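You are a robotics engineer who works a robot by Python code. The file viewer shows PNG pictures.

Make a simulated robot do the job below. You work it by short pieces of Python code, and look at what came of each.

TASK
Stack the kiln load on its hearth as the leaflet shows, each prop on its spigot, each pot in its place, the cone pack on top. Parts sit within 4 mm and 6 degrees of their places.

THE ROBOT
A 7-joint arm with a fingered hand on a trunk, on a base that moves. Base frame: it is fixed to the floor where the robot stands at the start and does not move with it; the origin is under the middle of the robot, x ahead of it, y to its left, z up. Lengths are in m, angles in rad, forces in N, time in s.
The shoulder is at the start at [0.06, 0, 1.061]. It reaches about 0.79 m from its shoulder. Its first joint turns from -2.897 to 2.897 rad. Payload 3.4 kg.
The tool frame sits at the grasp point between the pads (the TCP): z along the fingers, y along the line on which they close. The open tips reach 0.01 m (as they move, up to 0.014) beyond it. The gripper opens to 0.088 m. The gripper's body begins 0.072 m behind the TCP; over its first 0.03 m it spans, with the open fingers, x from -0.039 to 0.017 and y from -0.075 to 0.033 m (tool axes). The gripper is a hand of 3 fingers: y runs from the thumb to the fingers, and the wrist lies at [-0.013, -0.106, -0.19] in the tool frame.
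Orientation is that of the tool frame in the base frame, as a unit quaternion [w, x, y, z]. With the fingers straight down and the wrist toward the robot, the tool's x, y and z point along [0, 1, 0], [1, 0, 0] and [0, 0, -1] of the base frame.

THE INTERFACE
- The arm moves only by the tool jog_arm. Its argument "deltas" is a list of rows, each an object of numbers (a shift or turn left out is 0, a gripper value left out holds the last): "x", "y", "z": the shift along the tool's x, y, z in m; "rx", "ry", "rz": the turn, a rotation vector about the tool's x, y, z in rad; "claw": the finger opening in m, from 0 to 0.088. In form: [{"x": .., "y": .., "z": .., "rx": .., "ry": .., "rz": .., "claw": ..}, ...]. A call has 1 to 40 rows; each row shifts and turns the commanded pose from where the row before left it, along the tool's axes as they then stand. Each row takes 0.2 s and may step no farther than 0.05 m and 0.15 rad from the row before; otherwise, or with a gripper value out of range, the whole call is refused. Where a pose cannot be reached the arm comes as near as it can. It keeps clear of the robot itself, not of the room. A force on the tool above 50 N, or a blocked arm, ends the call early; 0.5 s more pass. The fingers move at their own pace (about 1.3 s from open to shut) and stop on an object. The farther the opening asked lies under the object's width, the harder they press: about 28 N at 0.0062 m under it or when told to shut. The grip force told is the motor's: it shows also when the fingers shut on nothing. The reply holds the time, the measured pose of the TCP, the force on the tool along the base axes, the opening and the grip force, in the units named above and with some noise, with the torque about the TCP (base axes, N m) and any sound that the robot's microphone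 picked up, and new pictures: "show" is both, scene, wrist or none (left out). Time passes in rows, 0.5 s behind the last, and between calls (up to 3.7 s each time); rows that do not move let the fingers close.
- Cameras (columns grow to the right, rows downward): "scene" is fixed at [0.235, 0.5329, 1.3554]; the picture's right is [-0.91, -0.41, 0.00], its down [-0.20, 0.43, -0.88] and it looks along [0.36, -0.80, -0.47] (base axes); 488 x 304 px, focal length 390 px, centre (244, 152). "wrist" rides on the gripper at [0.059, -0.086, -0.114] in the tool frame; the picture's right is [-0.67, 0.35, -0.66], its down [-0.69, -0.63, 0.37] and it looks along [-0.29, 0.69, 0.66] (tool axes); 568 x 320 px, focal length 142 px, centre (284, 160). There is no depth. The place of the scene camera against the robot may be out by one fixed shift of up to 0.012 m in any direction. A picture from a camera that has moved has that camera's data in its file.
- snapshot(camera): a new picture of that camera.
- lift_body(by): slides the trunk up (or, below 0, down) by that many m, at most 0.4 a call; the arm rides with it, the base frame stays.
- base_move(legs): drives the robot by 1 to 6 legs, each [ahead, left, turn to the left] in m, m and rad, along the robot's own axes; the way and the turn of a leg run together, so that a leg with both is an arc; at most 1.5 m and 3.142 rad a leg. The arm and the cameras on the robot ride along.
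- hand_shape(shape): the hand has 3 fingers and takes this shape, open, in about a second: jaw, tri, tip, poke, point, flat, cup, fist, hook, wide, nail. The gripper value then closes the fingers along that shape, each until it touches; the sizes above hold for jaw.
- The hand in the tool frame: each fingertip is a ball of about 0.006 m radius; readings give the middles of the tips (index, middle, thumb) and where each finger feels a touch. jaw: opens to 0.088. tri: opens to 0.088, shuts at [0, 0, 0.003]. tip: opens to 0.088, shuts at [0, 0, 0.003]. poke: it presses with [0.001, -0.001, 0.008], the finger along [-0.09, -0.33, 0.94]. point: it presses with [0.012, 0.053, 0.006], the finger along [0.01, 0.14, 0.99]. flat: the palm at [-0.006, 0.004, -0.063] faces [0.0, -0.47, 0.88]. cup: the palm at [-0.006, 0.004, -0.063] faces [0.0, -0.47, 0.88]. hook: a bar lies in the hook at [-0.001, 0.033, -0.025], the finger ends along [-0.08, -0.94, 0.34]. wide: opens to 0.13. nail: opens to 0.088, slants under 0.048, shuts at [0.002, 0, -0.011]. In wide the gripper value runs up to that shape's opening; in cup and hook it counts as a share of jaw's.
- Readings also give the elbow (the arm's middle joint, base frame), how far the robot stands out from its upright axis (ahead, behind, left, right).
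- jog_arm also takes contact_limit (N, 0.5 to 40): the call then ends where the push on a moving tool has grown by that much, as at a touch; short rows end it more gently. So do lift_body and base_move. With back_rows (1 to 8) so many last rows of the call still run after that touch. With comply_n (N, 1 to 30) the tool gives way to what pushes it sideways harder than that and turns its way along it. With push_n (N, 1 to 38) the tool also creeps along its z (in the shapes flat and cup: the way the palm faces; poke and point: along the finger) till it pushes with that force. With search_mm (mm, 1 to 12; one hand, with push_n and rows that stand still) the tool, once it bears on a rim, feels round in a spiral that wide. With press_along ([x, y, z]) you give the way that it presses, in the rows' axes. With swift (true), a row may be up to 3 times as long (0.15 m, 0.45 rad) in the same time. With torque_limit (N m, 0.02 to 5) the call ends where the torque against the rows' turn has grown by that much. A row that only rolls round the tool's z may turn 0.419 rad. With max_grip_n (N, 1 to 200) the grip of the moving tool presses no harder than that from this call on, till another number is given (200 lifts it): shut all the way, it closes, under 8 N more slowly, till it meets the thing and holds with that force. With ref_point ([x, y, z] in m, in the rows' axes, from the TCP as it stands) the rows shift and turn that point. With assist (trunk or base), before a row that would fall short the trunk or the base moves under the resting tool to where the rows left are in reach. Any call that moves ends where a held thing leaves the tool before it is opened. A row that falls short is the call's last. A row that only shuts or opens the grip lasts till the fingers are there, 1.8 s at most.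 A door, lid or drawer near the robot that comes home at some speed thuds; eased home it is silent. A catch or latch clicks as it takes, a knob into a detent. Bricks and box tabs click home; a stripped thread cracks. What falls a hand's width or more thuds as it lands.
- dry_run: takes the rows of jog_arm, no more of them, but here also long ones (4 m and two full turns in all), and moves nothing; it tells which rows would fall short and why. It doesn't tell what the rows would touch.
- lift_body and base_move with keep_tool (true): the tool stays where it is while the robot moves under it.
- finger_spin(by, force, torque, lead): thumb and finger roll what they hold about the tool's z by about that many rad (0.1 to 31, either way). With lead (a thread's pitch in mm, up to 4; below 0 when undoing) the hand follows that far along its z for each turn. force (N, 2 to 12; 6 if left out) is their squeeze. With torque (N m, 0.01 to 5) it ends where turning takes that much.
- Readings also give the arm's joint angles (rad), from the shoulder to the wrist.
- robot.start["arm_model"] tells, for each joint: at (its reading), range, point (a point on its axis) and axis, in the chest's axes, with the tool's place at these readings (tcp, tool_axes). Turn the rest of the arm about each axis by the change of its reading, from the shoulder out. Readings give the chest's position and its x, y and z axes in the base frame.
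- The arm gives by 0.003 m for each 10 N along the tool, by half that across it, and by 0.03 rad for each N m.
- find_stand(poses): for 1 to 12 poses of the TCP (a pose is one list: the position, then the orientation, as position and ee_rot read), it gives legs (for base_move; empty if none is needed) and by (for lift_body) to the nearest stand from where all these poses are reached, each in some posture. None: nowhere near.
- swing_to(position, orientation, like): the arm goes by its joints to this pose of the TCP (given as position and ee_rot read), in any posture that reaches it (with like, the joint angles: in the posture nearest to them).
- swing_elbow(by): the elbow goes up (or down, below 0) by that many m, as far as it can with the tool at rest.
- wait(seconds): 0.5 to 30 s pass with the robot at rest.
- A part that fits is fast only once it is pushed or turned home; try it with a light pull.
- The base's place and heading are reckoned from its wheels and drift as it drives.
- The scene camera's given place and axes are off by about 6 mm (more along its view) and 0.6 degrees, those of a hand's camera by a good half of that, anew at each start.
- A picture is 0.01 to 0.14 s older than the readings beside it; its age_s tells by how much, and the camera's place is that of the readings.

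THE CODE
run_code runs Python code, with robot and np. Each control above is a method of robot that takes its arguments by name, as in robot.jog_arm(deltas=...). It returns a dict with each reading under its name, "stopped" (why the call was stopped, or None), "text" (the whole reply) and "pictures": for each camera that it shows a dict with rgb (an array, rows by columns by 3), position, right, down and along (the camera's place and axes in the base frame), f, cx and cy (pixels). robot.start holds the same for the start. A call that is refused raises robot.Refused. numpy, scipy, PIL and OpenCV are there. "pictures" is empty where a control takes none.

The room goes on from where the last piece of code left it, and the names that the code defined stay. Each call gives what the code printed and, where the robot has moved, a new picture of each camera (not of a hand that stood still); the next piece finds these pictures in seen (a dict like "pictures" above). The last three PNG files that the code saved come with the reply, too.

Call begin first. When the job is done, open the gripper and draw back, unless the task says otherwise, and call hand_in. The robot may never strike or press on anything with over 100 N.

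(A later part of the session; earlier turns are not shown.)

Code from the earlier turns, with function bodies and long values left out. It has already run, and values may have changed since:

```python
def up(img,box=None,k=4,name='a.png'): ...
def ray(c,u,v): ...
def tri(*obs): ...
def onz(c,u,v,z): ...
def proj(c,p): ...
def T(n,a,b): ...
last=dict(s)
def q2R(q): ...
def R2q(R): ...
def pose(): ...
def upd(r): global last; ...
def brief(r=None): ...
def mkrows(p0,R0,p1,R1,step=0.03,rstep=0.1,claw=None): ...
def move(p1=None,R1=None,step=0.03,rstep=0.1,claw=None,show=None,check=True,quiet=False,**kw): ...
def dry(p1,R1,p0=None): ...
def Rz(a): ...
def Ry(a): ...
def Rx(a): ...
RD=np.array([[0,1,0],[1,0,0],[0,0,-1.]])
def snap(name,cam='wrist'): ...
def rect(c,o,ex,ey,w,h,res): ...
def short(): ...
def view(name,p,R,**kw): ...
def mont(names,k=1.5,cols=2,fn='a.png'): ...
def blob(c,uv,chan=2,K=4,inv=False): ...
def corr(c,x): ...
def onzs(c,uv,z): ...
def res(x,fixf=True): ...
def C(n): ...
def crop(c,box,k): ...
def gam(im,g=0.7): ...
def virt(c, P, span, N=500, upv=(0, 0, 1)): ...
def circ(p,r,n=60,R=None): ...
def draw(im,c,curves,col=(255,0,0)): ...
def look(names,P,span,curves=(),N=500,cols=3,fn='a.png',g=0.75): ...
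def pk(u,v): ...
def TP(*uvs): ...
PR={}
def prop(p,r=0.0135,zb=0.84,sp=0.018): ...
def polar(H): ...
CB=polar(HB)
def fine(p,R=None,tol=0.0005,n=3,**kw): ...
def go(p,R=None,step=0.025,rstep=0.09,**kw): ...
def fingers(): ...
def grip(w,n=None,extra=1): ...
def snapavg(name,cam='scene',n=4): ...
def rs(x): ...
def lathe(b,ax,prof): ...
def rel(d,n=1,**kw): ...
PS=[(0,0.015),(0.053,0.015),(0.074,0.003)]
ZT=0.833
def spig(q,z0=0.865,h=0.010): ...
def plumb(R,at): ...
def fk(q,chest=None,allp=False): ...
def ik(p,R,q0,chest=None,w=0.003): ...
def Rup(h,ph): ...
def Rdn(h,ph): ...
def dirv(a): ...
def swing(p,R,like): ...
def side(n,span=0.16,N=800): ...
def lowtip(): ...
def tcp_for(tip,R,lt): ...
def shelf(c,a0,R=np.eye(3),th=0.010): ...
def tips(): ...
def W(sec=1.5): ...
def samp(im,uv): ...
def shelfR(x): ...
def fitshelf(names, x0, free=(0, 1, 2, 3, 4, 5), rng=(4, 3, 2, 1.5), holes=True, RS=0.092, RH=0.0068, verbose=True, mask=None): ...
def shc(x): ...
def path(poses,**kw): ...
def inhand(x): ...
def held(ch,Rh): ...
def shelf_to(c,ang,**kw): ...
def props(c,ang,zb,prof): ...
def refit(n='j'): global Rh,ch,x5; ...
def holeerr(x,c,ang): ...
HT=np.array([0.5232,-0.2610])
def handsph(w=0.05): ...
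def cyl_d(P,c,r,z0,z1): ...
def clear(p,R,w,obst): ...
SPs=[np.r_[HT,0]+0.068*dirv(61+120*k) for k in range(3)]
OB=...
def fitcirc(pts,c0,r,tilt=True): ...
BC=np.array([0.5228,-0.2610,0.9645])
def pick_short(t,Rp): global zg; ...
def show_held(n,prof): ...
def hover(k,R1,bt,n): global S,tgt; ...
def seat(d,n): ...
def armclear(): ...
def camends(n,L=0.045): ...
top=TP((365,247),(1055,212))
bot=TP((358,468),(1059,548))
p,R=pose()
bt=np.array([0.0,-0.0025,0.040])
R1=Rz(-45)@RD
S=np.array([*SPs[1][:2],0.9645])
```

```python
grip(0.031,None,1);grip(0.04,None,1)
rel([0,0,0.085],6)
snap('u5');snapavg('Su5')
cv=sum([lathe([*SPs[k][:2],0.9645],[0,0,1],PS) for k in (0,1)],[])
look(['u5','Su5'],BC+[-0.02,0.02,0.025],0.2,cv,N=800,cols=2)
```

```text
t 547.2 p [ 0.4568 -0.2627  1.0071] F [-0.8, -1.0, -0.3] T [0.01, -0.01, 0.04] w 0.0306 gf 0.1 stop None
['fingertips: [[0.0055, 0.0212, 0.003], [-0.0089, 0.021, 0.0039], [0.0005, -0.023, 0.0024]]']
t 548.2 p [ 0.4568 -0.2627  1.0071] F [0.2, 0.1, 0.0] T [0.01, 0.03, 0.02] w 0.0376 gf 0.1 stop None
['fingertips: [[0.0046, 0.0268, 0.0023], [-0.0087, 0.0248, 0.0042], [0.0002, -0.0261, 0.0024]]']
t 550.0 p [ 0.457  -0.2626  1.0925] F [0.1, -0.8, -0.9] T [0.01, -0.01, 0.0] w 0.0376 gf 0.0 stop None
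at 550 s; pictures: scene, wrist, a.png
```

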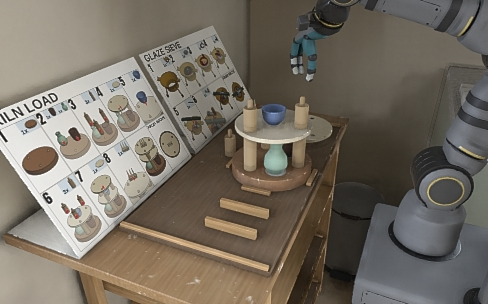

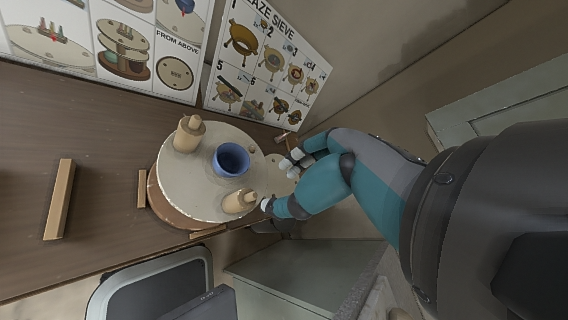

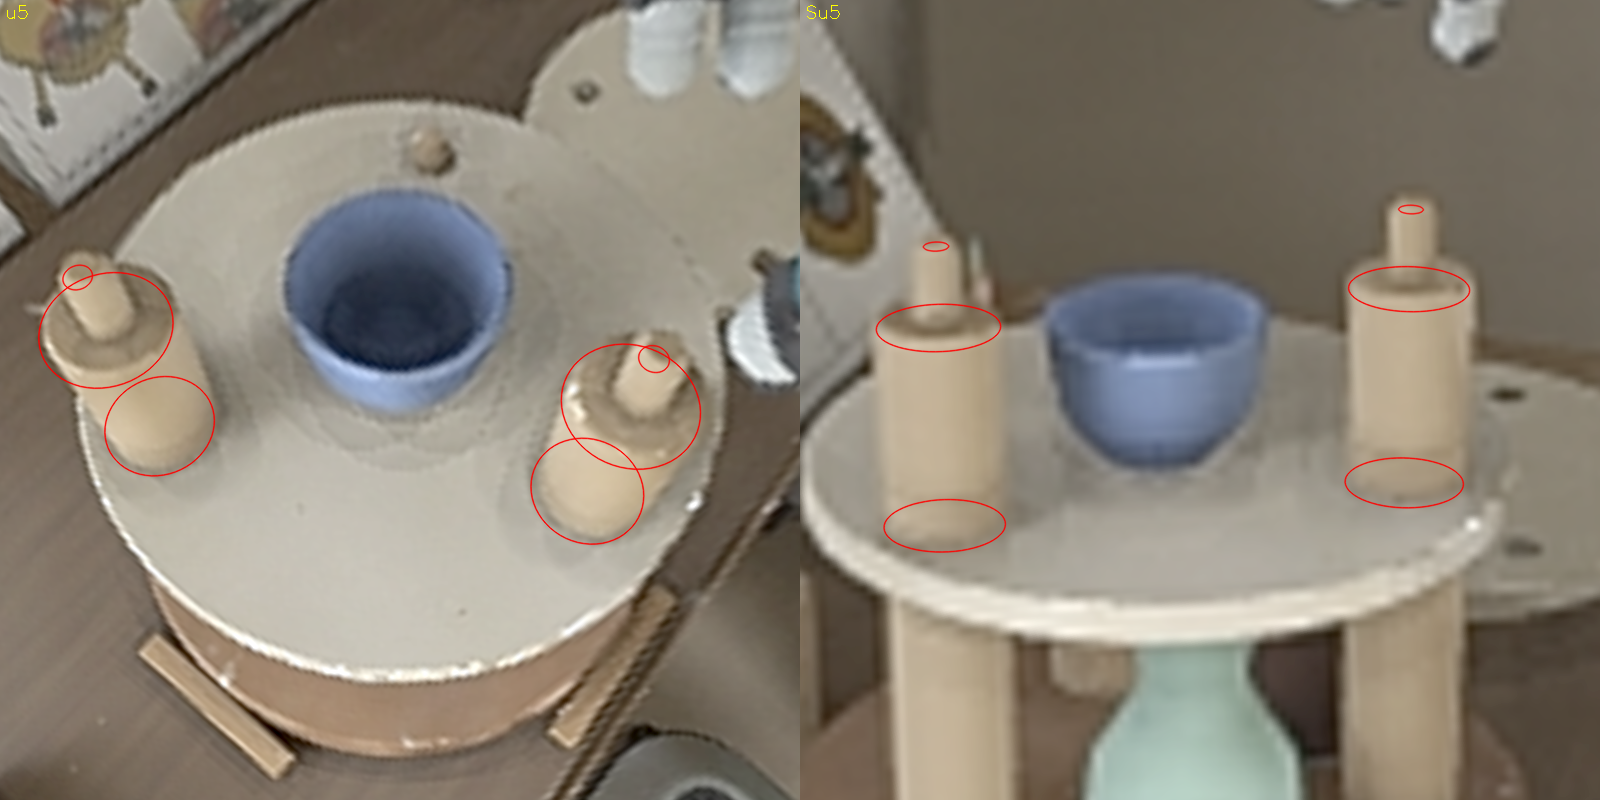

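```python
OB.pop('s2');OB['stack']+=[(SPs[1],0.015,0.96,1.02),(SPs[1],0.006,0.96,1.041)]
move([0.58,-0.32,1.11],Rz(0)@RD,claw=0.044)
upd(robot.lift_body(by=0.10,keep_tool=True));brief()
t=PR['s1'];Rp=Rz(88)@RD
for z in (0.875,0.9,0.93,0.96,0.99): print(z,clear(np.array([*t[:2],z]),Rp,0.044,{'stack':OB['stack']}))
move([0.64,-0.31,1.07],Rz(60)@RD);print(short())
go([t[0],t[1],1.01],Rp);print(armclear(),last['elbow'],last['joint angles'])
move([t[0],t[1],0.92],Rp,step=0.012,contact_limit=3);snap('u1');snapavg('Su1');print(last['joint angles'],armclear(),last['elbow'])
look(['u1','Su1'],[t[0],t[1],0.875],0.13,lathe([t[0],t[1],ZT],[0,0,1],PS),N=600,cols=2)
```

```text
t 552.2 p [ 0.5815 -0.3215  1.1098] F [0.1, 0.5, -0.5] T [0.02, 0.04, -0.02] w 0.042 gf 0.0 stop None
t 554.2 p [ 0.5815 -0.3219  1.1095] F [-0.6, -0.3, -0.1] T [-0.03, -0.01, -0.01] w 0.042 gf 0.0 stop None
0.875 {'stack': 0.021, 'leaflet': 0.082}
0.9 {'stack': 0.02, 'leaflet': 0.095}
0.93 {'stack': 0.022, 'leaflet': 0.111}
0.96 {'stack': 0.026, 'leaflet': 0.126}
0.99 {'stack': 0.035, 'leaflet': 0.141}
t 557.2 p [ 0.638  -0.309   1.0715] F [-0.3, 0.0, 0.2] T [0.01, 0.01, 0.01] w 0.042 gf 0.0 stop None
[]
t 561.8 p [ 0.6527 -0.2955  1.0105] F [0.2, -0.4, 0.4] T [-0.01, 0.0, 0.01] w 0.042 gf 0.1 stop None
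0.075 [0.3752, -0.3025, 1.1414] [0.218, 0.965, -0.293, 0.531, 0.876, 1.847, -1.78]
t 565.9 p [ 0.6559 -0.2924  0.9203] F [-0.4, 0.2, 0.3] T [0.03, -0.05, 0.01] w 0.042 gf 0.0 stop None
[0.171, 0.951, -0.283, 0.85, 0.829, 1.614, -1.983] 0.055 [0.3791, -0.289, 1.1421]
at 566 s; pictures: scene, wrist, a.png
```

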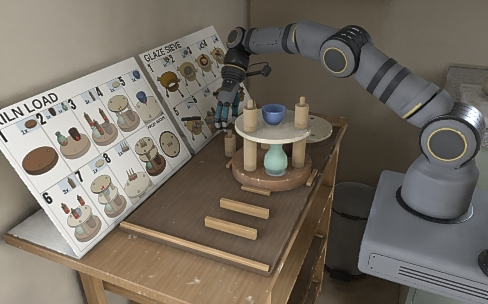

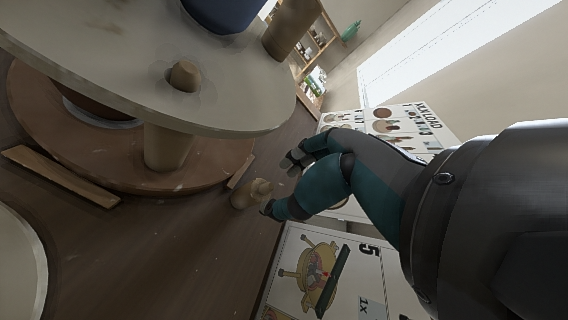

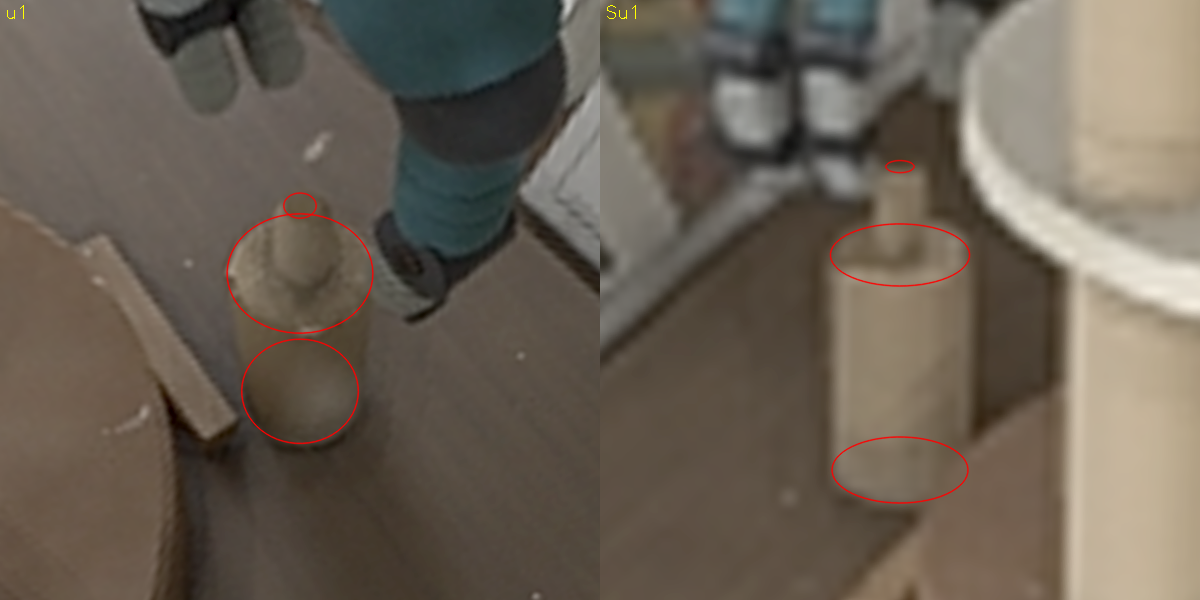

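```python
t=np.array([0.6538,-0.2945,0.887])
g=np.array([t[0],t[1],0.8755])+Rp@np.array([0.001,0.001,0])
r=move(g,Rp,step=0.008,contact_limit=3)
assert not r['stopped']
grip(0.0,14,4);zg=last['position'][2]
rel([0,0,0.03],4,contact_limit=6);tips();assert not last['stopped']
rel([0.002,0,0.09],8,contact_limit=6);tips();assert not last['stopped']
move([0.65,-0.305,1.05],Rz(70)@RD,step=0.012,rstep=0.05);print(short()[1:])
move([0.61,-0.32,1.08],Rz(31)@RD,step=0.015,rstep=0.06)
show_held('u2',PS)
```

```text
t 568.6 p [ 0.6512 -0.295   0.874 ] F [-0.4, 0.1, 0.7] T [-0.01, 0.01, 0.0] w 0.042 gf 0.1 stop None
t 570.9 p [ 0.6513 -0.2952  0.8737] F [-0.2, 1.3, 0.6] T [0.01, 0.0, 0.0] w 0.0221 gf 12.0 stop None
['fingertips: [[0.005, 0.0176, 0.0027], [-0.0097, 0.0176, 0.003], [-0.0004, -0.0185, 0.0022]]', 'touch: [[0.0039, 0.0139, 0.0032], [-0.0084, 0.0131, 0.0025], [-0.0003, -0.0148, 0.002]]']
t 572.8 p [ 0.6515 -0.2946  0.9044] F [-0.8, -0.6, -0.6] T [0.02, 0.04, -0.01] w 0.0221 gf 14.0 stop None
['fingertips: [[0.0062, 0.0159, 0.0033], [-0.0097, 0.0176, 0.003], [-0.0004, -0.0185, 0.0022]]', 'touch: [[0.0037, 0.0126, 0.0028], [-0.0079, 0.0141, 0.0029], [0.0006, -0.0148, 0.0021]]']
t 577.1 p [ 0.6547 -0.2954  0.9948] F [-0.1, -0.3, -1.2] T [0.0, -0.01, 0.01] w 0.0221 gf 13.4 stop None
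['fingertips: [[0.0046, 0.0167, 0.003], [-0.0097, 0.0176, 0.003], [-0.0004, -0.0185, 0.0022]]', 'touch: [[0.0041, 0.0129, 0.0034], [-0.0081, 0.0128, 0.0033], [0.0003, -0.0154, 0.0018]]']
t 579.3 p [ 0.6481 -0.304   1.0507] F [-0.4, -0.2, -1.6] T [0.0, -0.02, 0.0] w 0.022 gf 14.2 stop None
[]
t 582.3 p [ 0.6098 -0.3231  1.0777] F [-0.6, -0.3, -1.0] T [0.02, 0.0, -0.01] w 0.022 gf 14.2 stop None
  off target by [-0.0002 -0.0031 -0.0023] 0.002
at 582 s; pictures: scene, wrist, a.png
```

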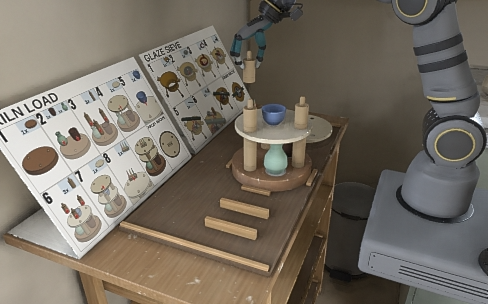

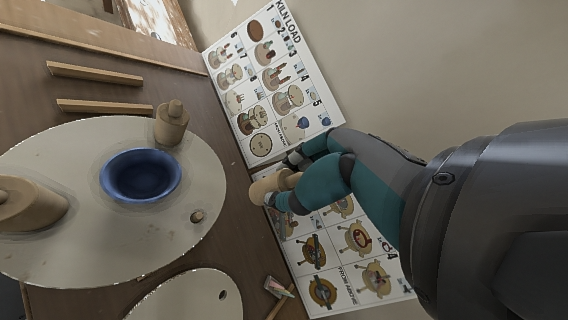

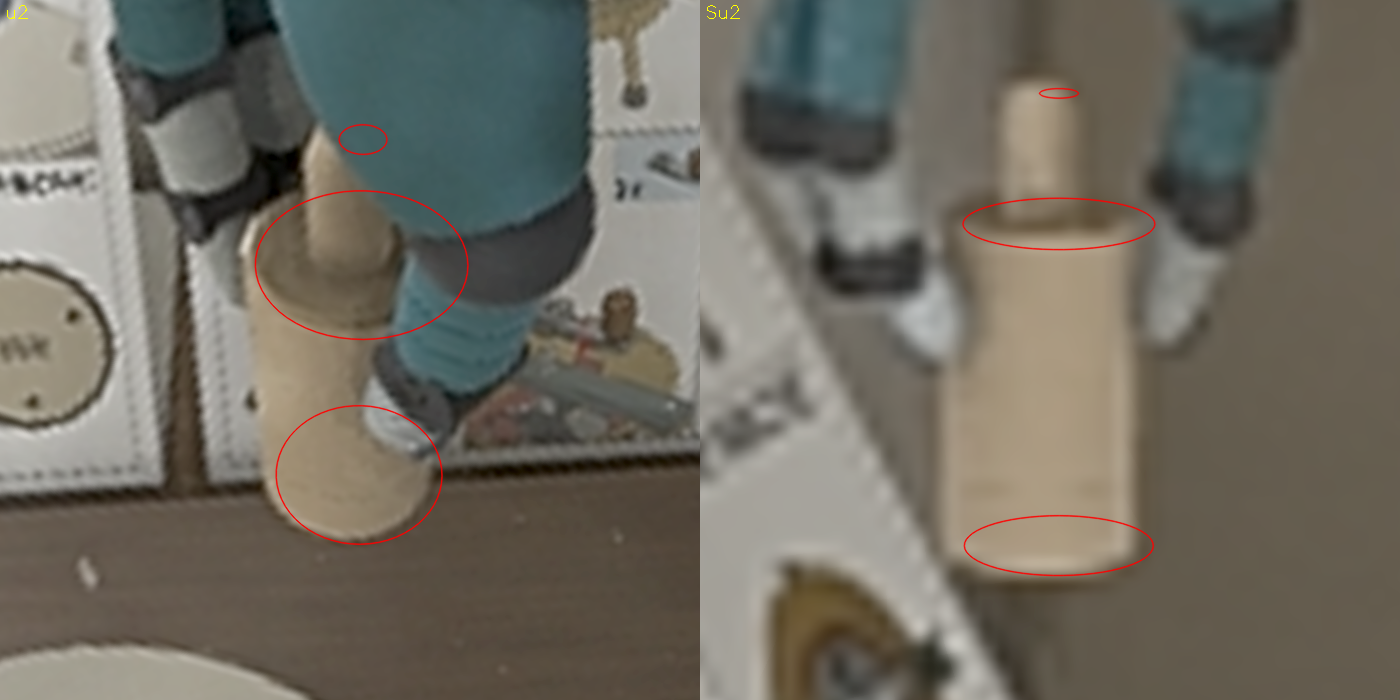

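```python
top=TP((347,255),(1042,218));bot=TP((346,472),(1039,548))
p,R=pose();print(R.T@(top-p),R.T@(bot-p))
bt=R.T@(bot-p);bt[2]=0.0405;R1=Rz(28)@RD
hover(2,R1,bt,'u3')
```

```text
[ 0.6104 -0.3226  1.0907] [0.0007, 0.0007]
[ 0.6104 -0.3222  1.0365] [0.001, 0.001]
[ 0.0001  0.0008 -0.013 ] [0.0004 0.0011 0.0412]
t 585.3 p [ 0.5573 -0.3204  1.067 ] F [0.1, 0.1, -0.3] T [0.0, 0.0, -0.01] w 0.022 gf 13.9 stop None
['touch: [[0.0046, 0.0128, 0.0032], [-0.0082, 0.013, 0.0026], [0.0002, -0.0151, 0.0028]]']
t 586.8 p [ 0.5569 -0.3173  1.0241] F [0.6, -1.0, -0.1] T [0.01, 0.01, -0.04] w 0.022 gf 14.0 stop None
  off target by [-0.0006  0.0028  0.0011] 0.004
['fingertips: [[0.0046, 0.0167, 0.003], [-0.0097, 0.0176, 0.003], [-0.0003, -0.0199, 0.0032]]', 'touch: [[0.0039, 0.0123, 0.0028], [-0.0079, 0.0127, 0.0031], [0.0003, -0.0152, 0.0029]]']
[-0.103, 0.045, -0.527, 1.852, 0.668, 0.93, -1.236] [-0.0006  0.0028  0.0191]
at 587 s; pictures: scene, wrist, a.png
```

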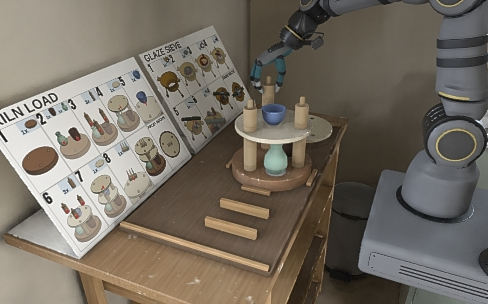

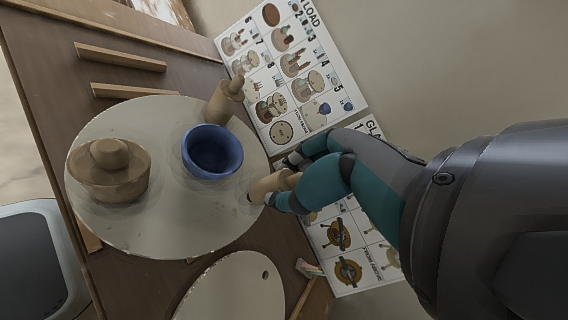

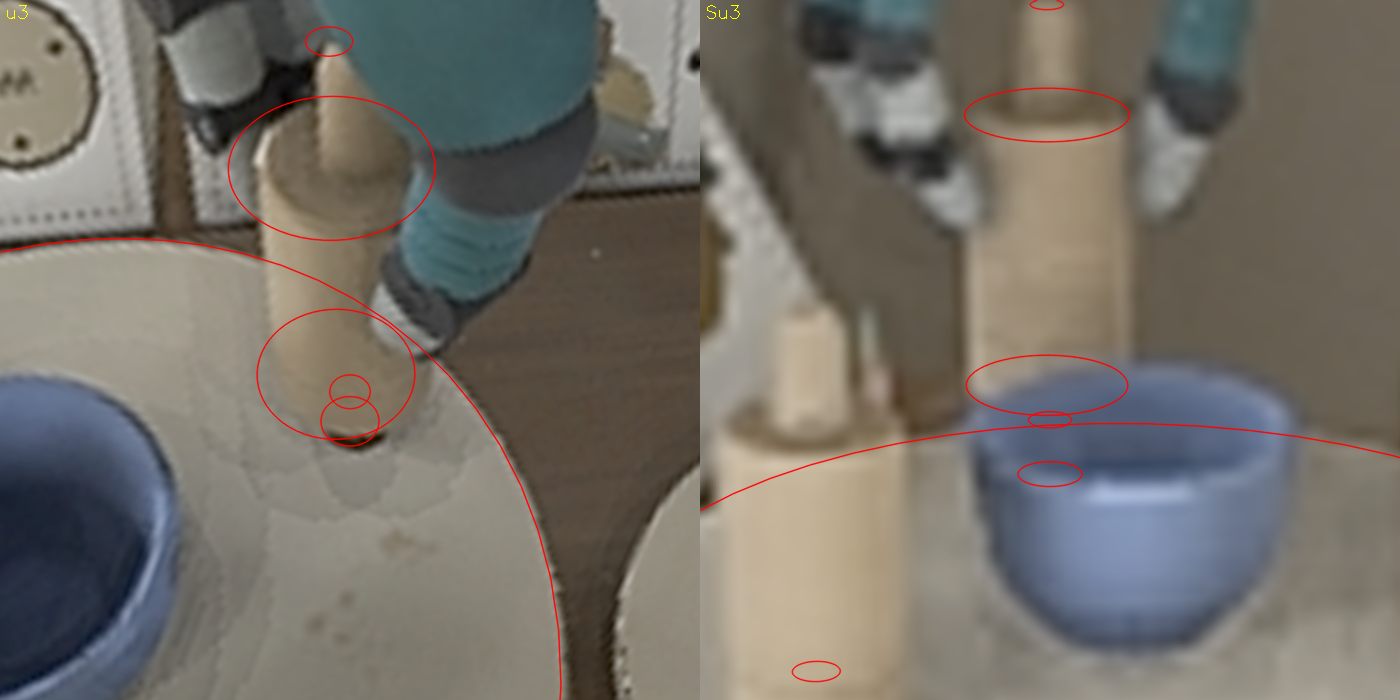

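```python
seat([0.0,-0.0003],'u4')
```

```text
t 587.5 p [ 0.5573 -0.3189  1.0195] F [0.2, -0.2, -0.7] T [-0.02, -0.04, 0.0] w 0.022 gf 13.9 stop None
t 589.8 p [ 0.5578 -0.3202  1.0062] F [0.0, 0.8, 0.6] T [0.0, 0.04, 0.01] w 0.0221 gf 14.0 stop stopped in row 9: the force on the tool changed by as much as was asked; the commanded pose now lies on the row's line, as far along as the tool got
meanF [-0.13, 0.47, 0.4] T [0.0, -0.01, -0.03] p [0.5579, -0.3202, 1.0063] w 0.0218 gf 14.3
expected z 1.0050000000000001
at 591 s; pictures: scene, wrist, a.png
```

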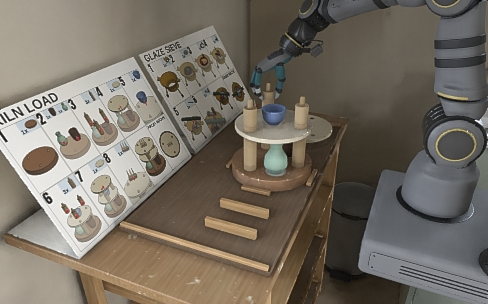

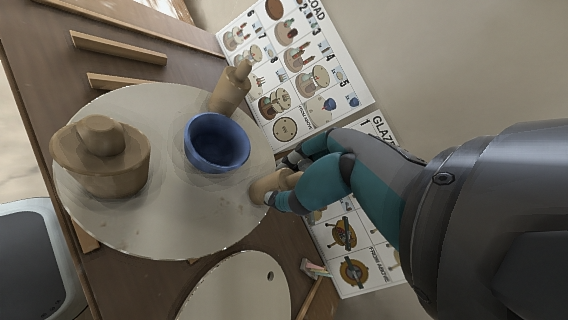

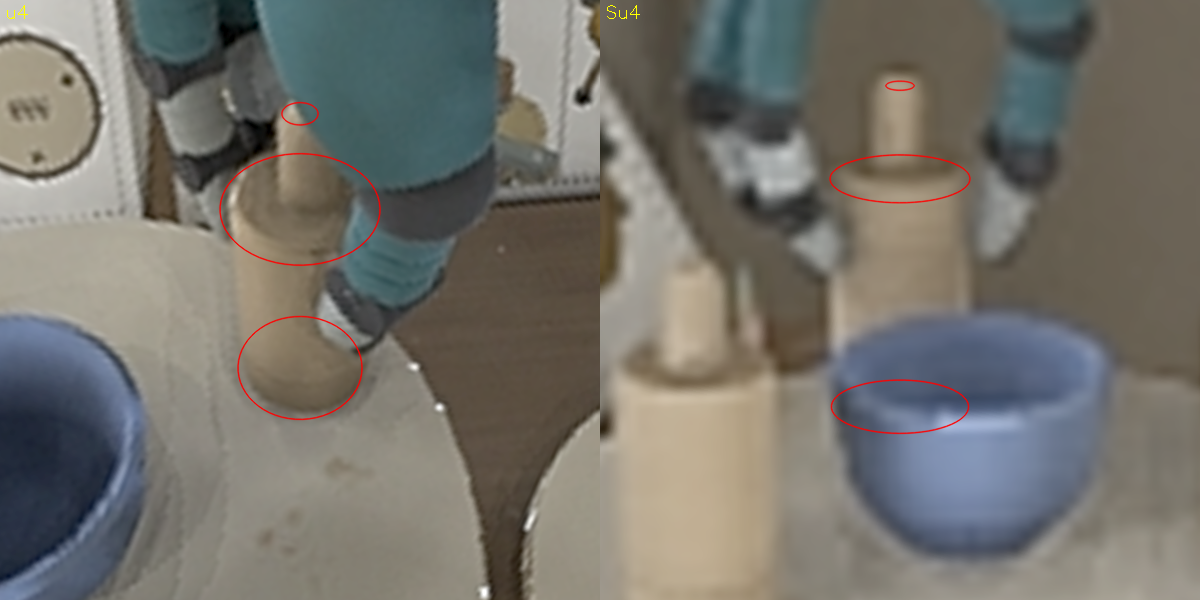

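```python
grip(0.031,None,1);grip(0.044,None,1)
rel([0,0,0.095],7)
view('y1',[0.59,-0.33,1.11],RD,claw=0.06)
view('y2',[0.62,-0.27,1.10],Rz(40)@RD)
view('y3',[0.55,-0.35,1.10],Rz(-40)@RD)
snapavg('Sy3')
PS=[(0,0.015),(0.054,0.015),(0.075,0.003)]
cv=sum([lathe([*q[:2],0.9645],[0,0,1],PS)[1:] for q in SPs],[])+[circ(BC+[0,0,0.037],0.029),circ(BC,0.092)]
look(['y1','y2','y3','Sy3'],BC+[0,0,0.03],0.22,cv,N=750,cols=2)
move([0.60,-0.50,1.10],Rz(-10)@RD)
view('y4',[0.60,-0.55,1.0],Rz(-10)@RD)
xB=fitshelf(['y4'],[*CB[:2],0.8625,16,0,0],rng=(5,4,3,2,1.5))
look(['y4'],CB,0.22,shc(xB),N=600,cols=1,fn='b.png')
```

```text
t 592.2 p [ 0.5579 -0.3205  1.0061] F [0.9, 0.4, 0.1] T [-0.01, -0.02, 0.02] w 0.0294 gf 0.1 stop None
['fingertips: [[0.0054, 0.0215, 0.0034], [-0.01, 0.0206, 0.003], [0.0001, -0.0218, 0.0024]]']
t 593.2 p [ 0.5579 -0.3204  1.0062] F [-0.6, 0.2, 0.0] T [0.01, 0.02, -0.01] w 0.0426 gf 0.1 stop None
['fingertips: [[0.0044, 0.0274, 0.0026], [-0.0105, 0.0281, 0.0031], [0.0003, -0.0291, 0.0022]]']
t 595.8 p [ 0.5575 -0.3207  1.1012] F [-0.4, 0.1, 0.2] T [-0.03, -0.01, -0.04] w 0.0426 gf 0.1 stop None
y1 [ 0.5892 -0.3307  1.1118] [-0.152, 0.024, -0.459, 1.59, 0.25, 0.923, -0.405] []
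y2 [ 0.6212 -0.2687  1.0985] [-0.028, 0.29, -0.37, 1.318, 0.679, 1.244, -1.129] []
y3 [ 0.5495 -0.3484  1.1   ] [-0.113, -0.117, -0.251, 1.766, -0.431, 0.962, 0.702] []
t 606.1 p [ 0.5999 -0.5026  1.0987] F [0.0, 0.2, 0.1] T [-0.02, 0.0, -0.01] w 0.0612 gf 0.2 stop None
y4 [ 0.5998 -0.5484  1.0009] [0.408, 0.508, -0.438, 1.344, 0.724, 0.871, -0.918] []
fit c [ 0.5145 -0.484   0.8616] ang 15.8 tilt x,y deg [0.2 0.4] n [(73, 56)] med 0.19
at 609 s; pictures: scene, wrist, a.png, b.png
```

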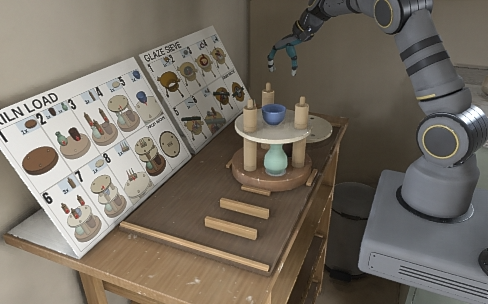

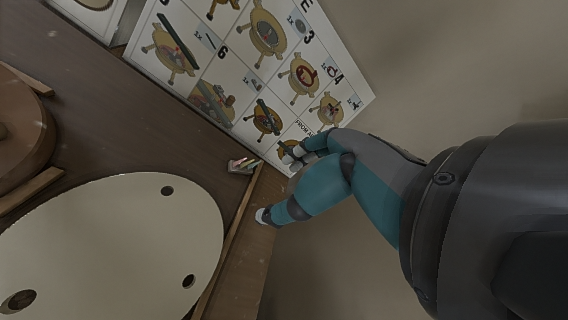

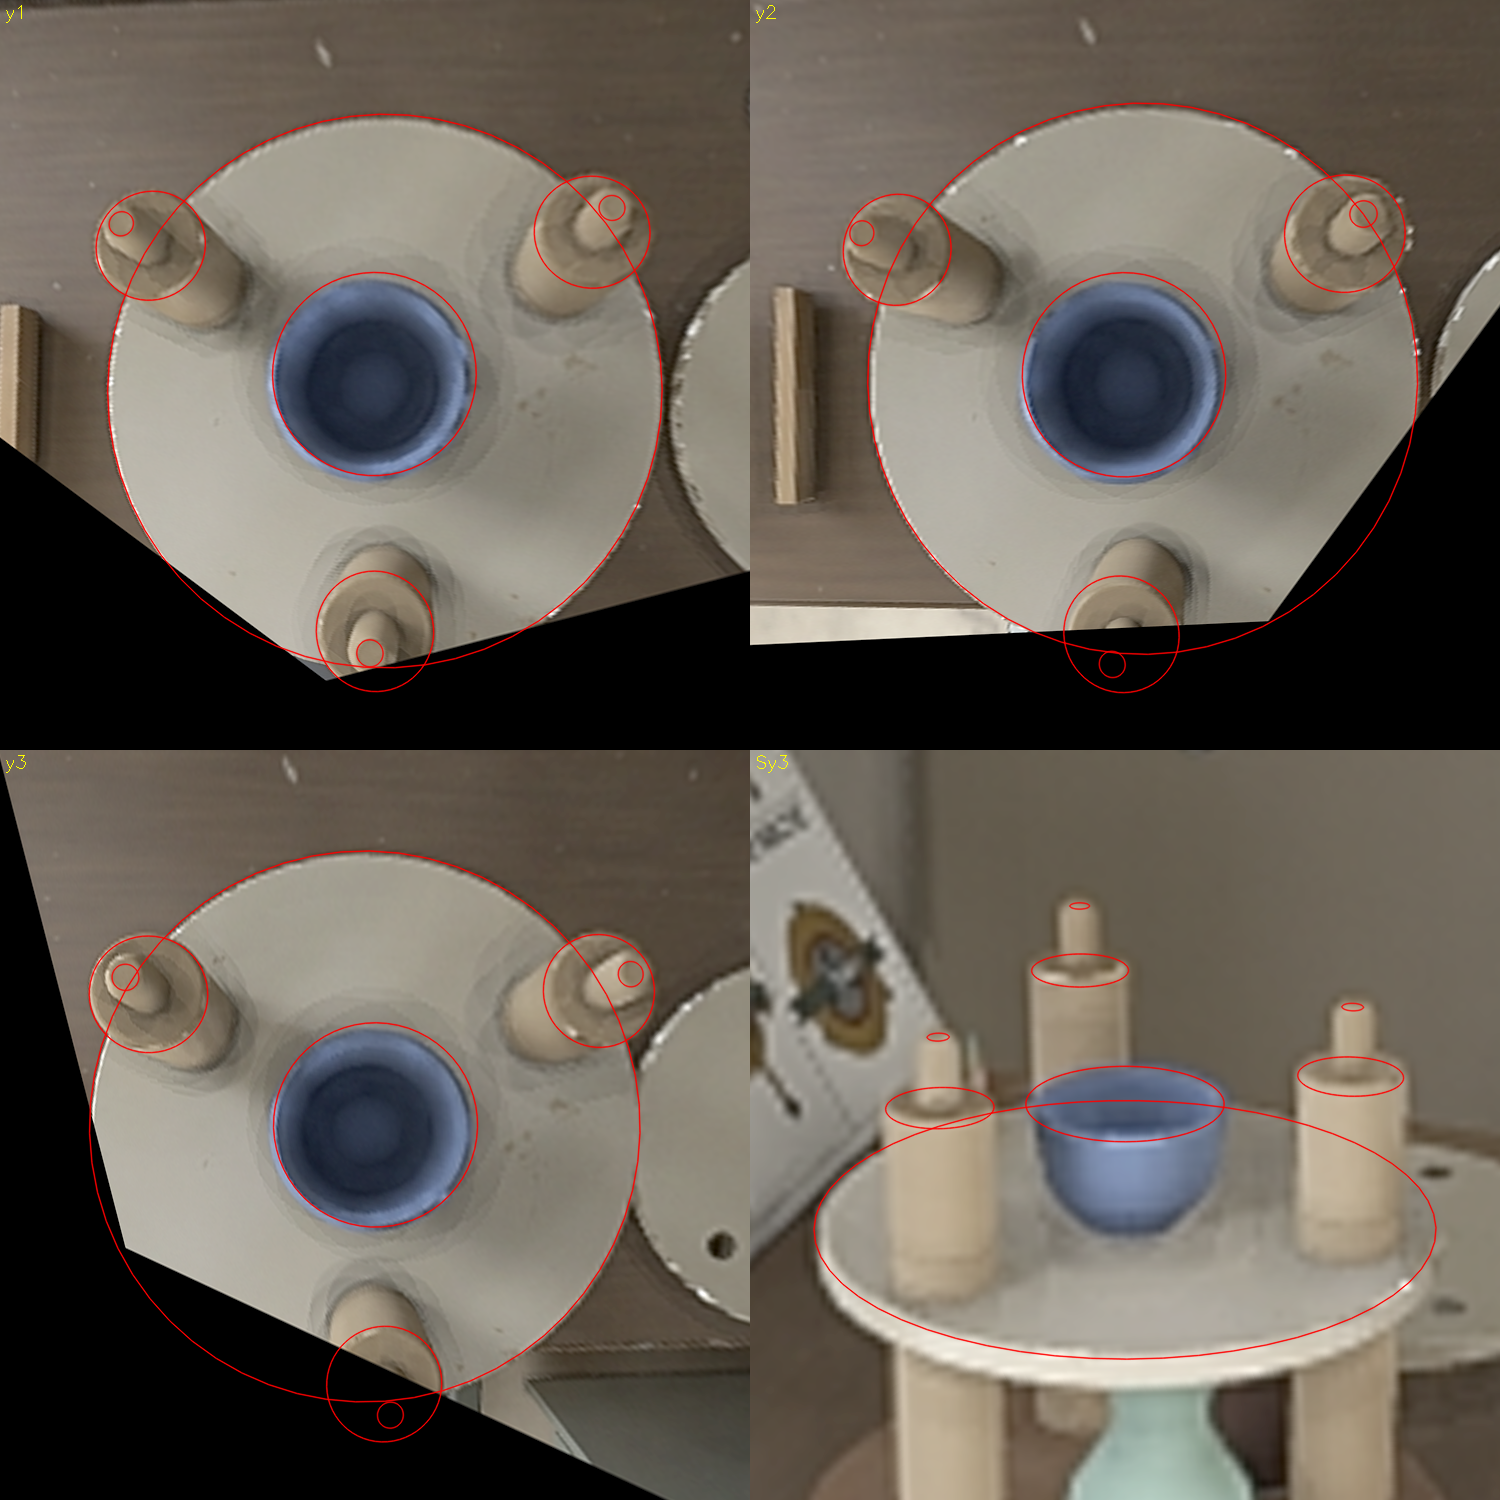

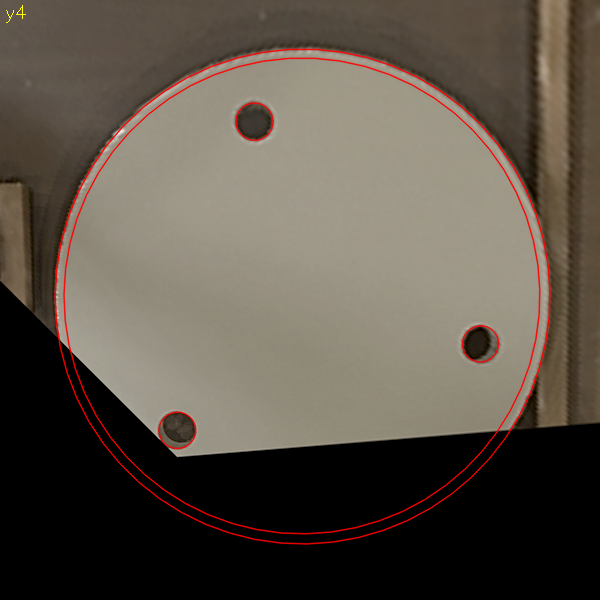

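```python
al=172;CB2=xB[:3].copy()
pa=CB2+0.08*dirv(al)-[0,0,0.005];pd=np.array([*HT,1.025])+0.07*dirv(al+45);h=al-180;pb=pa-[0.03,0,0]
seqB=[(np.array([0.30,-0.40,1.14]),Rup(0,-10)),(pa-[0.06,0,0],Rup(h,-42)),(pa,Rup(h,-42)),(pb-[0.05,0,0],Rup(h,-12)),(pb,Rup(h,-12)),(pb+[0,0,0.03],Rup(h,19)),(pb+[0,0,0.2],Rup(h,19)),(pd+[0,0,0.05],Rup(h+45,19)),(pd,Rup(h+45,19)),(pd-0.09*dirv(h+45),Rup(h+45,19))]
for ch in [(-0.13,-0.24,0.92),(-0.13,-0.2,0.92),(-0.17,-0.24,0.92),(-0.1,-0.15,0.92)]:
    print('chest',ch)
    for q0 in [np.array([0.6,0,0,1.5,0.6,1.3,2.1])]:
        q=q0
        for p,R in seqB:
            q,e=ik(p,R,q,ch);q,e=ik(p,R,q,ch);P=fk(q,ch,True)[2];print('  ',q.round(2),round(e,4),P[3].round(2),P[5].round(2))
```

```text
chest (-0.13, -0.24, 0.92)
   [ 0.71 -0.31  0.05  1.67  0.48  1.19  2.44] 0.0 [-0.1  -0.21  1.18] [ 0.13 -0.39  1.28]
   [ 0.48  0.39 -0.03  1.57  0.1   1.01  2.72] 0.0 [ 0.05 -0.3   1.15] [ 0.31 -0.45  1.06]
   [ 0.43  0.61 -0.03  1.24  0.09  1.11  2.8 ] 0.0 [ 0.09 -0.31  1.11] [ 0.37 -0.45  1.06]
   [0.69 0.14 0.05 2.13 0.98 0.38 1.8 ] 0.0 [-0.01 -0.28  1.17] [ 0.19 -0.44  1.  ]
   [0.57 0.28 0.01 1.95 0.85 0.36 2.  ] 0.0 [ 0.02 -0.3   1.16] [ 0.24 -0.44  1.  ]
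   [ 0.41  0.33 -0.23  2.19  2.41  0.77  0.49] 0.0 [ 0.03 -0.29  1.16] [ 0.2  -0.43  0.92]
   [ 0.41 -0.03 -0.21  1.99  1.65  0.46  1.32] 0.0 [-0.05 -0.26  1.18] [ 0.2  -0.43  1.09]
   [ 0.37  0.23 -0.12  1.62  1.39  1.08  1.42] 0.0 [ 0.02 -0.28  1.17] [ 0.29 -0.42  1.11]
   [ 0.38  0.28 -0.11  1.72  1.47  1.06  1.25] 0.0 [ 0.03 -0.28  1.16] [ 0.29 -0.42  1.06]
   [ 0.5   0.17 -0.2   1.86  1.41  1.26  1.17] 0.0 [-0.   -0.28  1.17] [ 0.22 -0.48  1.06]
chest (-0.13, -0.2, 0.92)
   [ 0.71 -0.22 -0.04  1.59  0.51  1.22  2.36] 0.0 [-0.09 -0.19  1.18] [ 0.13 -0.39  1.28]
   [ 0.49  0.47 -0.13  1.45  0.16  1.05  2.61] 0.0 [ 0.06 -0.27  1.14] [ 0.31 -0.45  1.06]
   [ 0.45  0.7  -0.12  1.1   0.16  1.17  2.7 ] 0.0 [ 0.1  -0.29  1.1 ] [ 0.37 -0.45  1.06]
   [0.74 0.22 0.01 2.02 0.97 0.46 1.75] 0.0 [-0.   -0.26  1.17] [ 0.19 -0.44  1.  ]
   [ 0.63  0.35 -0.03  1.84  0.87  0.44  1.93] 0.0 [ 0.03 -0.27  1.15] [ 0.24 -0.44  1.  ]
   [ 0.54  0.4  -0.19  2.08  2.27  0.79  0.58] 0.0 [ 0.04 -0.27  1.15] [ 0.2  -0.43  0.92]
   [ 0.52  0.06 -0.21  1.89  1.6   0.56  1.35] 0.0 [-0.03 -0.23  1.18] [ 0.2  -0.43  1.09]
   [ 0.47  0.31 -0.11  1.51  1.37  1.17  1.42] 0.0 [ 0.03 -0.25  1.16] [ 0.29 -0.42  1.11]
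   [ 0.48  0.35 -0.09  1.62  1.43  1.14  1.26] 0.0 [ 0.04 -0.26  1.15] [ 0.29 -0.42  1.06]
   [ 0.61  0.27 -0.18  1.74  1.38  1.34  1.19] 0.0 [ 0.01 -0.26  1.16] [ 0.22 -0.48  1.06]
chest (-0.17, -0.24, 0.92)
   [ 0.65 -0.19  0.08  1.56  0.43  1.14  2.52] 0.0 [-0.12 -0.23  1.18] [ 0.13 -0.39  1.28]
   [ 0.44  0.53 -0.04  1.36  0.1   1.07  2.77] 0.0 [ 0.04 -0.31  1.13] [ 0.31 -0.45  1.06]
   [ 0.4   0.79 -0.04  0.94  0.09  1.22  2.84] 0.0 [ 0.08 -0.32  1.08] [ 0.37 -0.45  1.06]
   [0.81 0.26 0.25 1.99 0.75 0.33 2.05] 0.0 [-0.04 -0.3   1.16] [ 0.19 -0.44  1.  ]
   [0.62 0.39 0.13 1.79 0.6  0.35 2.26] 0.0 [ 0.   -0.31  1.15] [ 0.24 -0.44  1.  ]
   [ 0.33  0.43 -0.25  2.04  2.45  0.72  0.53] 0.0 [ 0.02 -0.29  1.14] [ 0.2  -0.43  0.92]
   [ 0.29  0.09 -0.28  1.86  1.66  0.42  1.35] 0.0 [-0.06 -0.27  1.18] [ 0.2  -0.43  1.09]
   [ 0.28  0.38 -0.19  1.42  1.4   1.08  1.48] 0.0 [ 0.01 -0.28  1.15] [ 0.29 -0.42  1.11]
   [ 0.29  0.42 -0.17  1.53  1.49  1.05  1.31] 0.0 [ 0.02 -0.28  1.14] [ 0.29 -0.42  1.06]
   [ 0.41  0.29 -0.25  1.71  1.45  1.23  1.22] 0.0 [-0.01 -0.29  1.16] [ 0.22 -0.48  1.06]
chest (-0.1, -0.15, 0.92)
   [ 0.76 -0.15 -0.16  1.53  0.57  1.31  2.2 ] 0.0 [-0.05 -0.15  1.18] [ 0.13 -0.39  1.28]
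   [ 0.54  0.51 -0.24  1.41  0.25  1.09  2.44] 0.0 [ 0.09 -0.24  1.13] [ 0.31 -0.45  1.06]
   [ 0.51  0.72 -0.22  1.08  0.26  1.2   2.54] 0.0 [ 0.13 -0.25  1.09] [ 0.37 -0.45  1.06]
   [ 0.77  0.28 -0.13  1.95  1.02  0.59  1.62] 0.0 [ 0.03 -0.23  1.16] [ 0.19 -0.44  1.  ]
   [ 0.68  0.39 -0.13  1.79  0.96  0.57  1.76] 0.0 [ 0.06 -0.24  1.15] [ 0.24 -0.44  1.  ]
   [ 0.72  0.44 -0.17  2.01  2.09  0.86  0.67] 0.0 [ 0.06 -0.25  1.14] [ 0.2  -0.43  0.92]
   [ 0.68  0.12 -0.2   1.83  1.54  0.71  1.36] 0.0 [ 0.01 -0.2   1.18] [ 0.2  -0.43  1.09]
   [ 0.62  0.33 -0.09  1.49  1.34  1.3   1.4 ] 0.0 [ 0.05 -0.22  1.16] [ 0.29 -0.42  1.11]
   [ 0.63  0.37 -0.08  1.59  1.38  1.26  1.25] 0.0 [ 0.06 -0.23  1.15] [ 0.29 -0.42  1.06]
   [ 0.77  0.33 -0.16  1.65  1.33  1.47  1.17] 0.0 [ 0.04 -0.23  1.16] [ 0.22 -0.48  1.06]
at 609 s; pictures: none, as the robot has not moved
```

```python
move([0.56,-0.50,1.18],Rz(-10)@RD);print(short())
r=upd(robot.base_move(legs=[[-0.19,0.087,0]]));brief();print(last['chest position'],short())
upd(robot.lift_body(by=-0.10,keep_tool=True));brief();print(last['chest position'],short())
move([0.30,-0.40,1.16],RD)
p=np.array([0.30,-0.40,1.15]);R=Rup(0,-10);q,e=ik(p,R,np.array([0.76,-0.15,-0.16,1.53,0.57,1.31,2.2]));print(q,e)
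swing(p,R,q)
view('z1',[0.32,-0.44,0.99],Rup(0,-10),claw=0.028);print(last['elbow'])
view('z2',[0.33,-0.44,0.84],Rup(0,0));print(last['elbow'],last['stands out'])
```

```text
t 610.8 p [ 0.5601 -0.5003  1.1816] F [1.6, -0.2, 0.1] T [0.04, -0.01, -0.01] w 0.0612 gf 0.0 stop None
[]
t 612.6 p [ 0.3723 -0.4126  1.1794] F [0.0, -0.1, -0.1] T [0.04, -0.03, 0.04] w 0.0612 gf 0.0 stop None
[-0.0977, -0.1495, 1.0193] []
t 614.2 p [ 0.3722 -0.4125  1.1793] F [0.1, -1.0, 0.4] T [-0.01, 0.01, 0.0] w 0.0612 gf 0.1 stop None
[-0.0987, -0.15, 0.966] ['out of reach, approached as far as the arm can: row 1']
t 615.4 p [ 0.3009 -0.4004  1.1612] F [0.3, -1.4, -0.3] T [0.02, 0.01, -0.01] w 0.0612 gf 0.0 stop None
[ 0.7582 -0.1912 -0.1629  1.6795  0.5889  1.2096  2.129 ] 1.5713754017735643e-05
t 618.8 p [ 0.2993 -0.399   1.1502] F [0.0, 1.1, -1.1] T [0.02, -0.02, -0.04] w 0.0612 gf 0.0 stop None
[0.674, -0.194, -0.222, 1.672, 0.567, 1.204, 2.152] elbow [-0.059, -0.1454, 1.2269] []
z1 [ 0.3205 -0.4386  0.9893] [0.665, 0.021, -0.298, 1.974, 0.845, 0.866, 1.691] []
[-0.0156, -0.1836, 1.2232]
z2 [ 0.3305 -0.442   0.8397] [0.838, 0.414, -0.166, 2.164, 1.662, 0.787, 0.745] []
[0.048, -0.2541, 1.1896] [0.442, 0.279, 0.277, 0.367]
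at 623 s; pictures: scene, wrist
```

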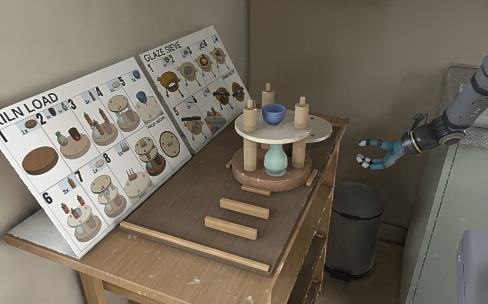

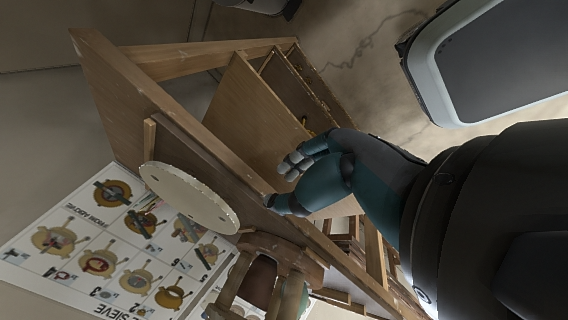

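```python
upd(robot.lift_body(by=-0.045,keep_tool=True));brief();print(last['chest position'],short())
view('z3',[0.345,-0.43,0.77],Rup(0,0));print(last['elbow'])
view('z4',[0.34,-0.40,0.88],Rup(10,0))
xB=fitshelf(['z1'],xB);fitshelf(['z2'],xB,free=(0,1,2,3))
look(['z2','z3'],CB2-[0.03,0,0.015],0.22,shc(xB)[:2],N=800,cols=2)
look(['z4'],[*HT,0.96],0.24,N=900,cols=1,fn='b.png')
look(['z2','z3'],CB2-[0.03,0,0.015],0.22,shc(xB)[:2],N=800,cols=2)
```

```text
t 624.6 p [ 0.3278 -0.4422  0.8401] F [0.4, -0.4, 0.0] T [0.02, -0.01, -0.01] w 0.0274 gf 0.1 stop None
[-0.1005, -0.1488, 0.9208] []
z3 [ 0.3473 -0.4308  0.7697] [0.815, 0.503, -0.122, 2.15, 1.798, 0.764, 0.641] []
[0.0609, -0.2677, 1.133]
z4 [ 0.3392 -0.3981  0.8797] [0.784, 0.169, -0.175, 2.15, 1.311, 0.873, 1.072] []
fit c [ 0.5171 -0.4841  0.8638] ang 16.3 tilt x,y deg [ 0.2 -0.1] n [(120, 60)] med 0.19
fit c [ 0.5182 -0.4843  0.861 ] ang 15.8 tilt x,y deg [ 0.2 -0.1] n [(112, 59)] med 0.19
at 628 s; pictures: scene, wrist, b.png, a.png
```

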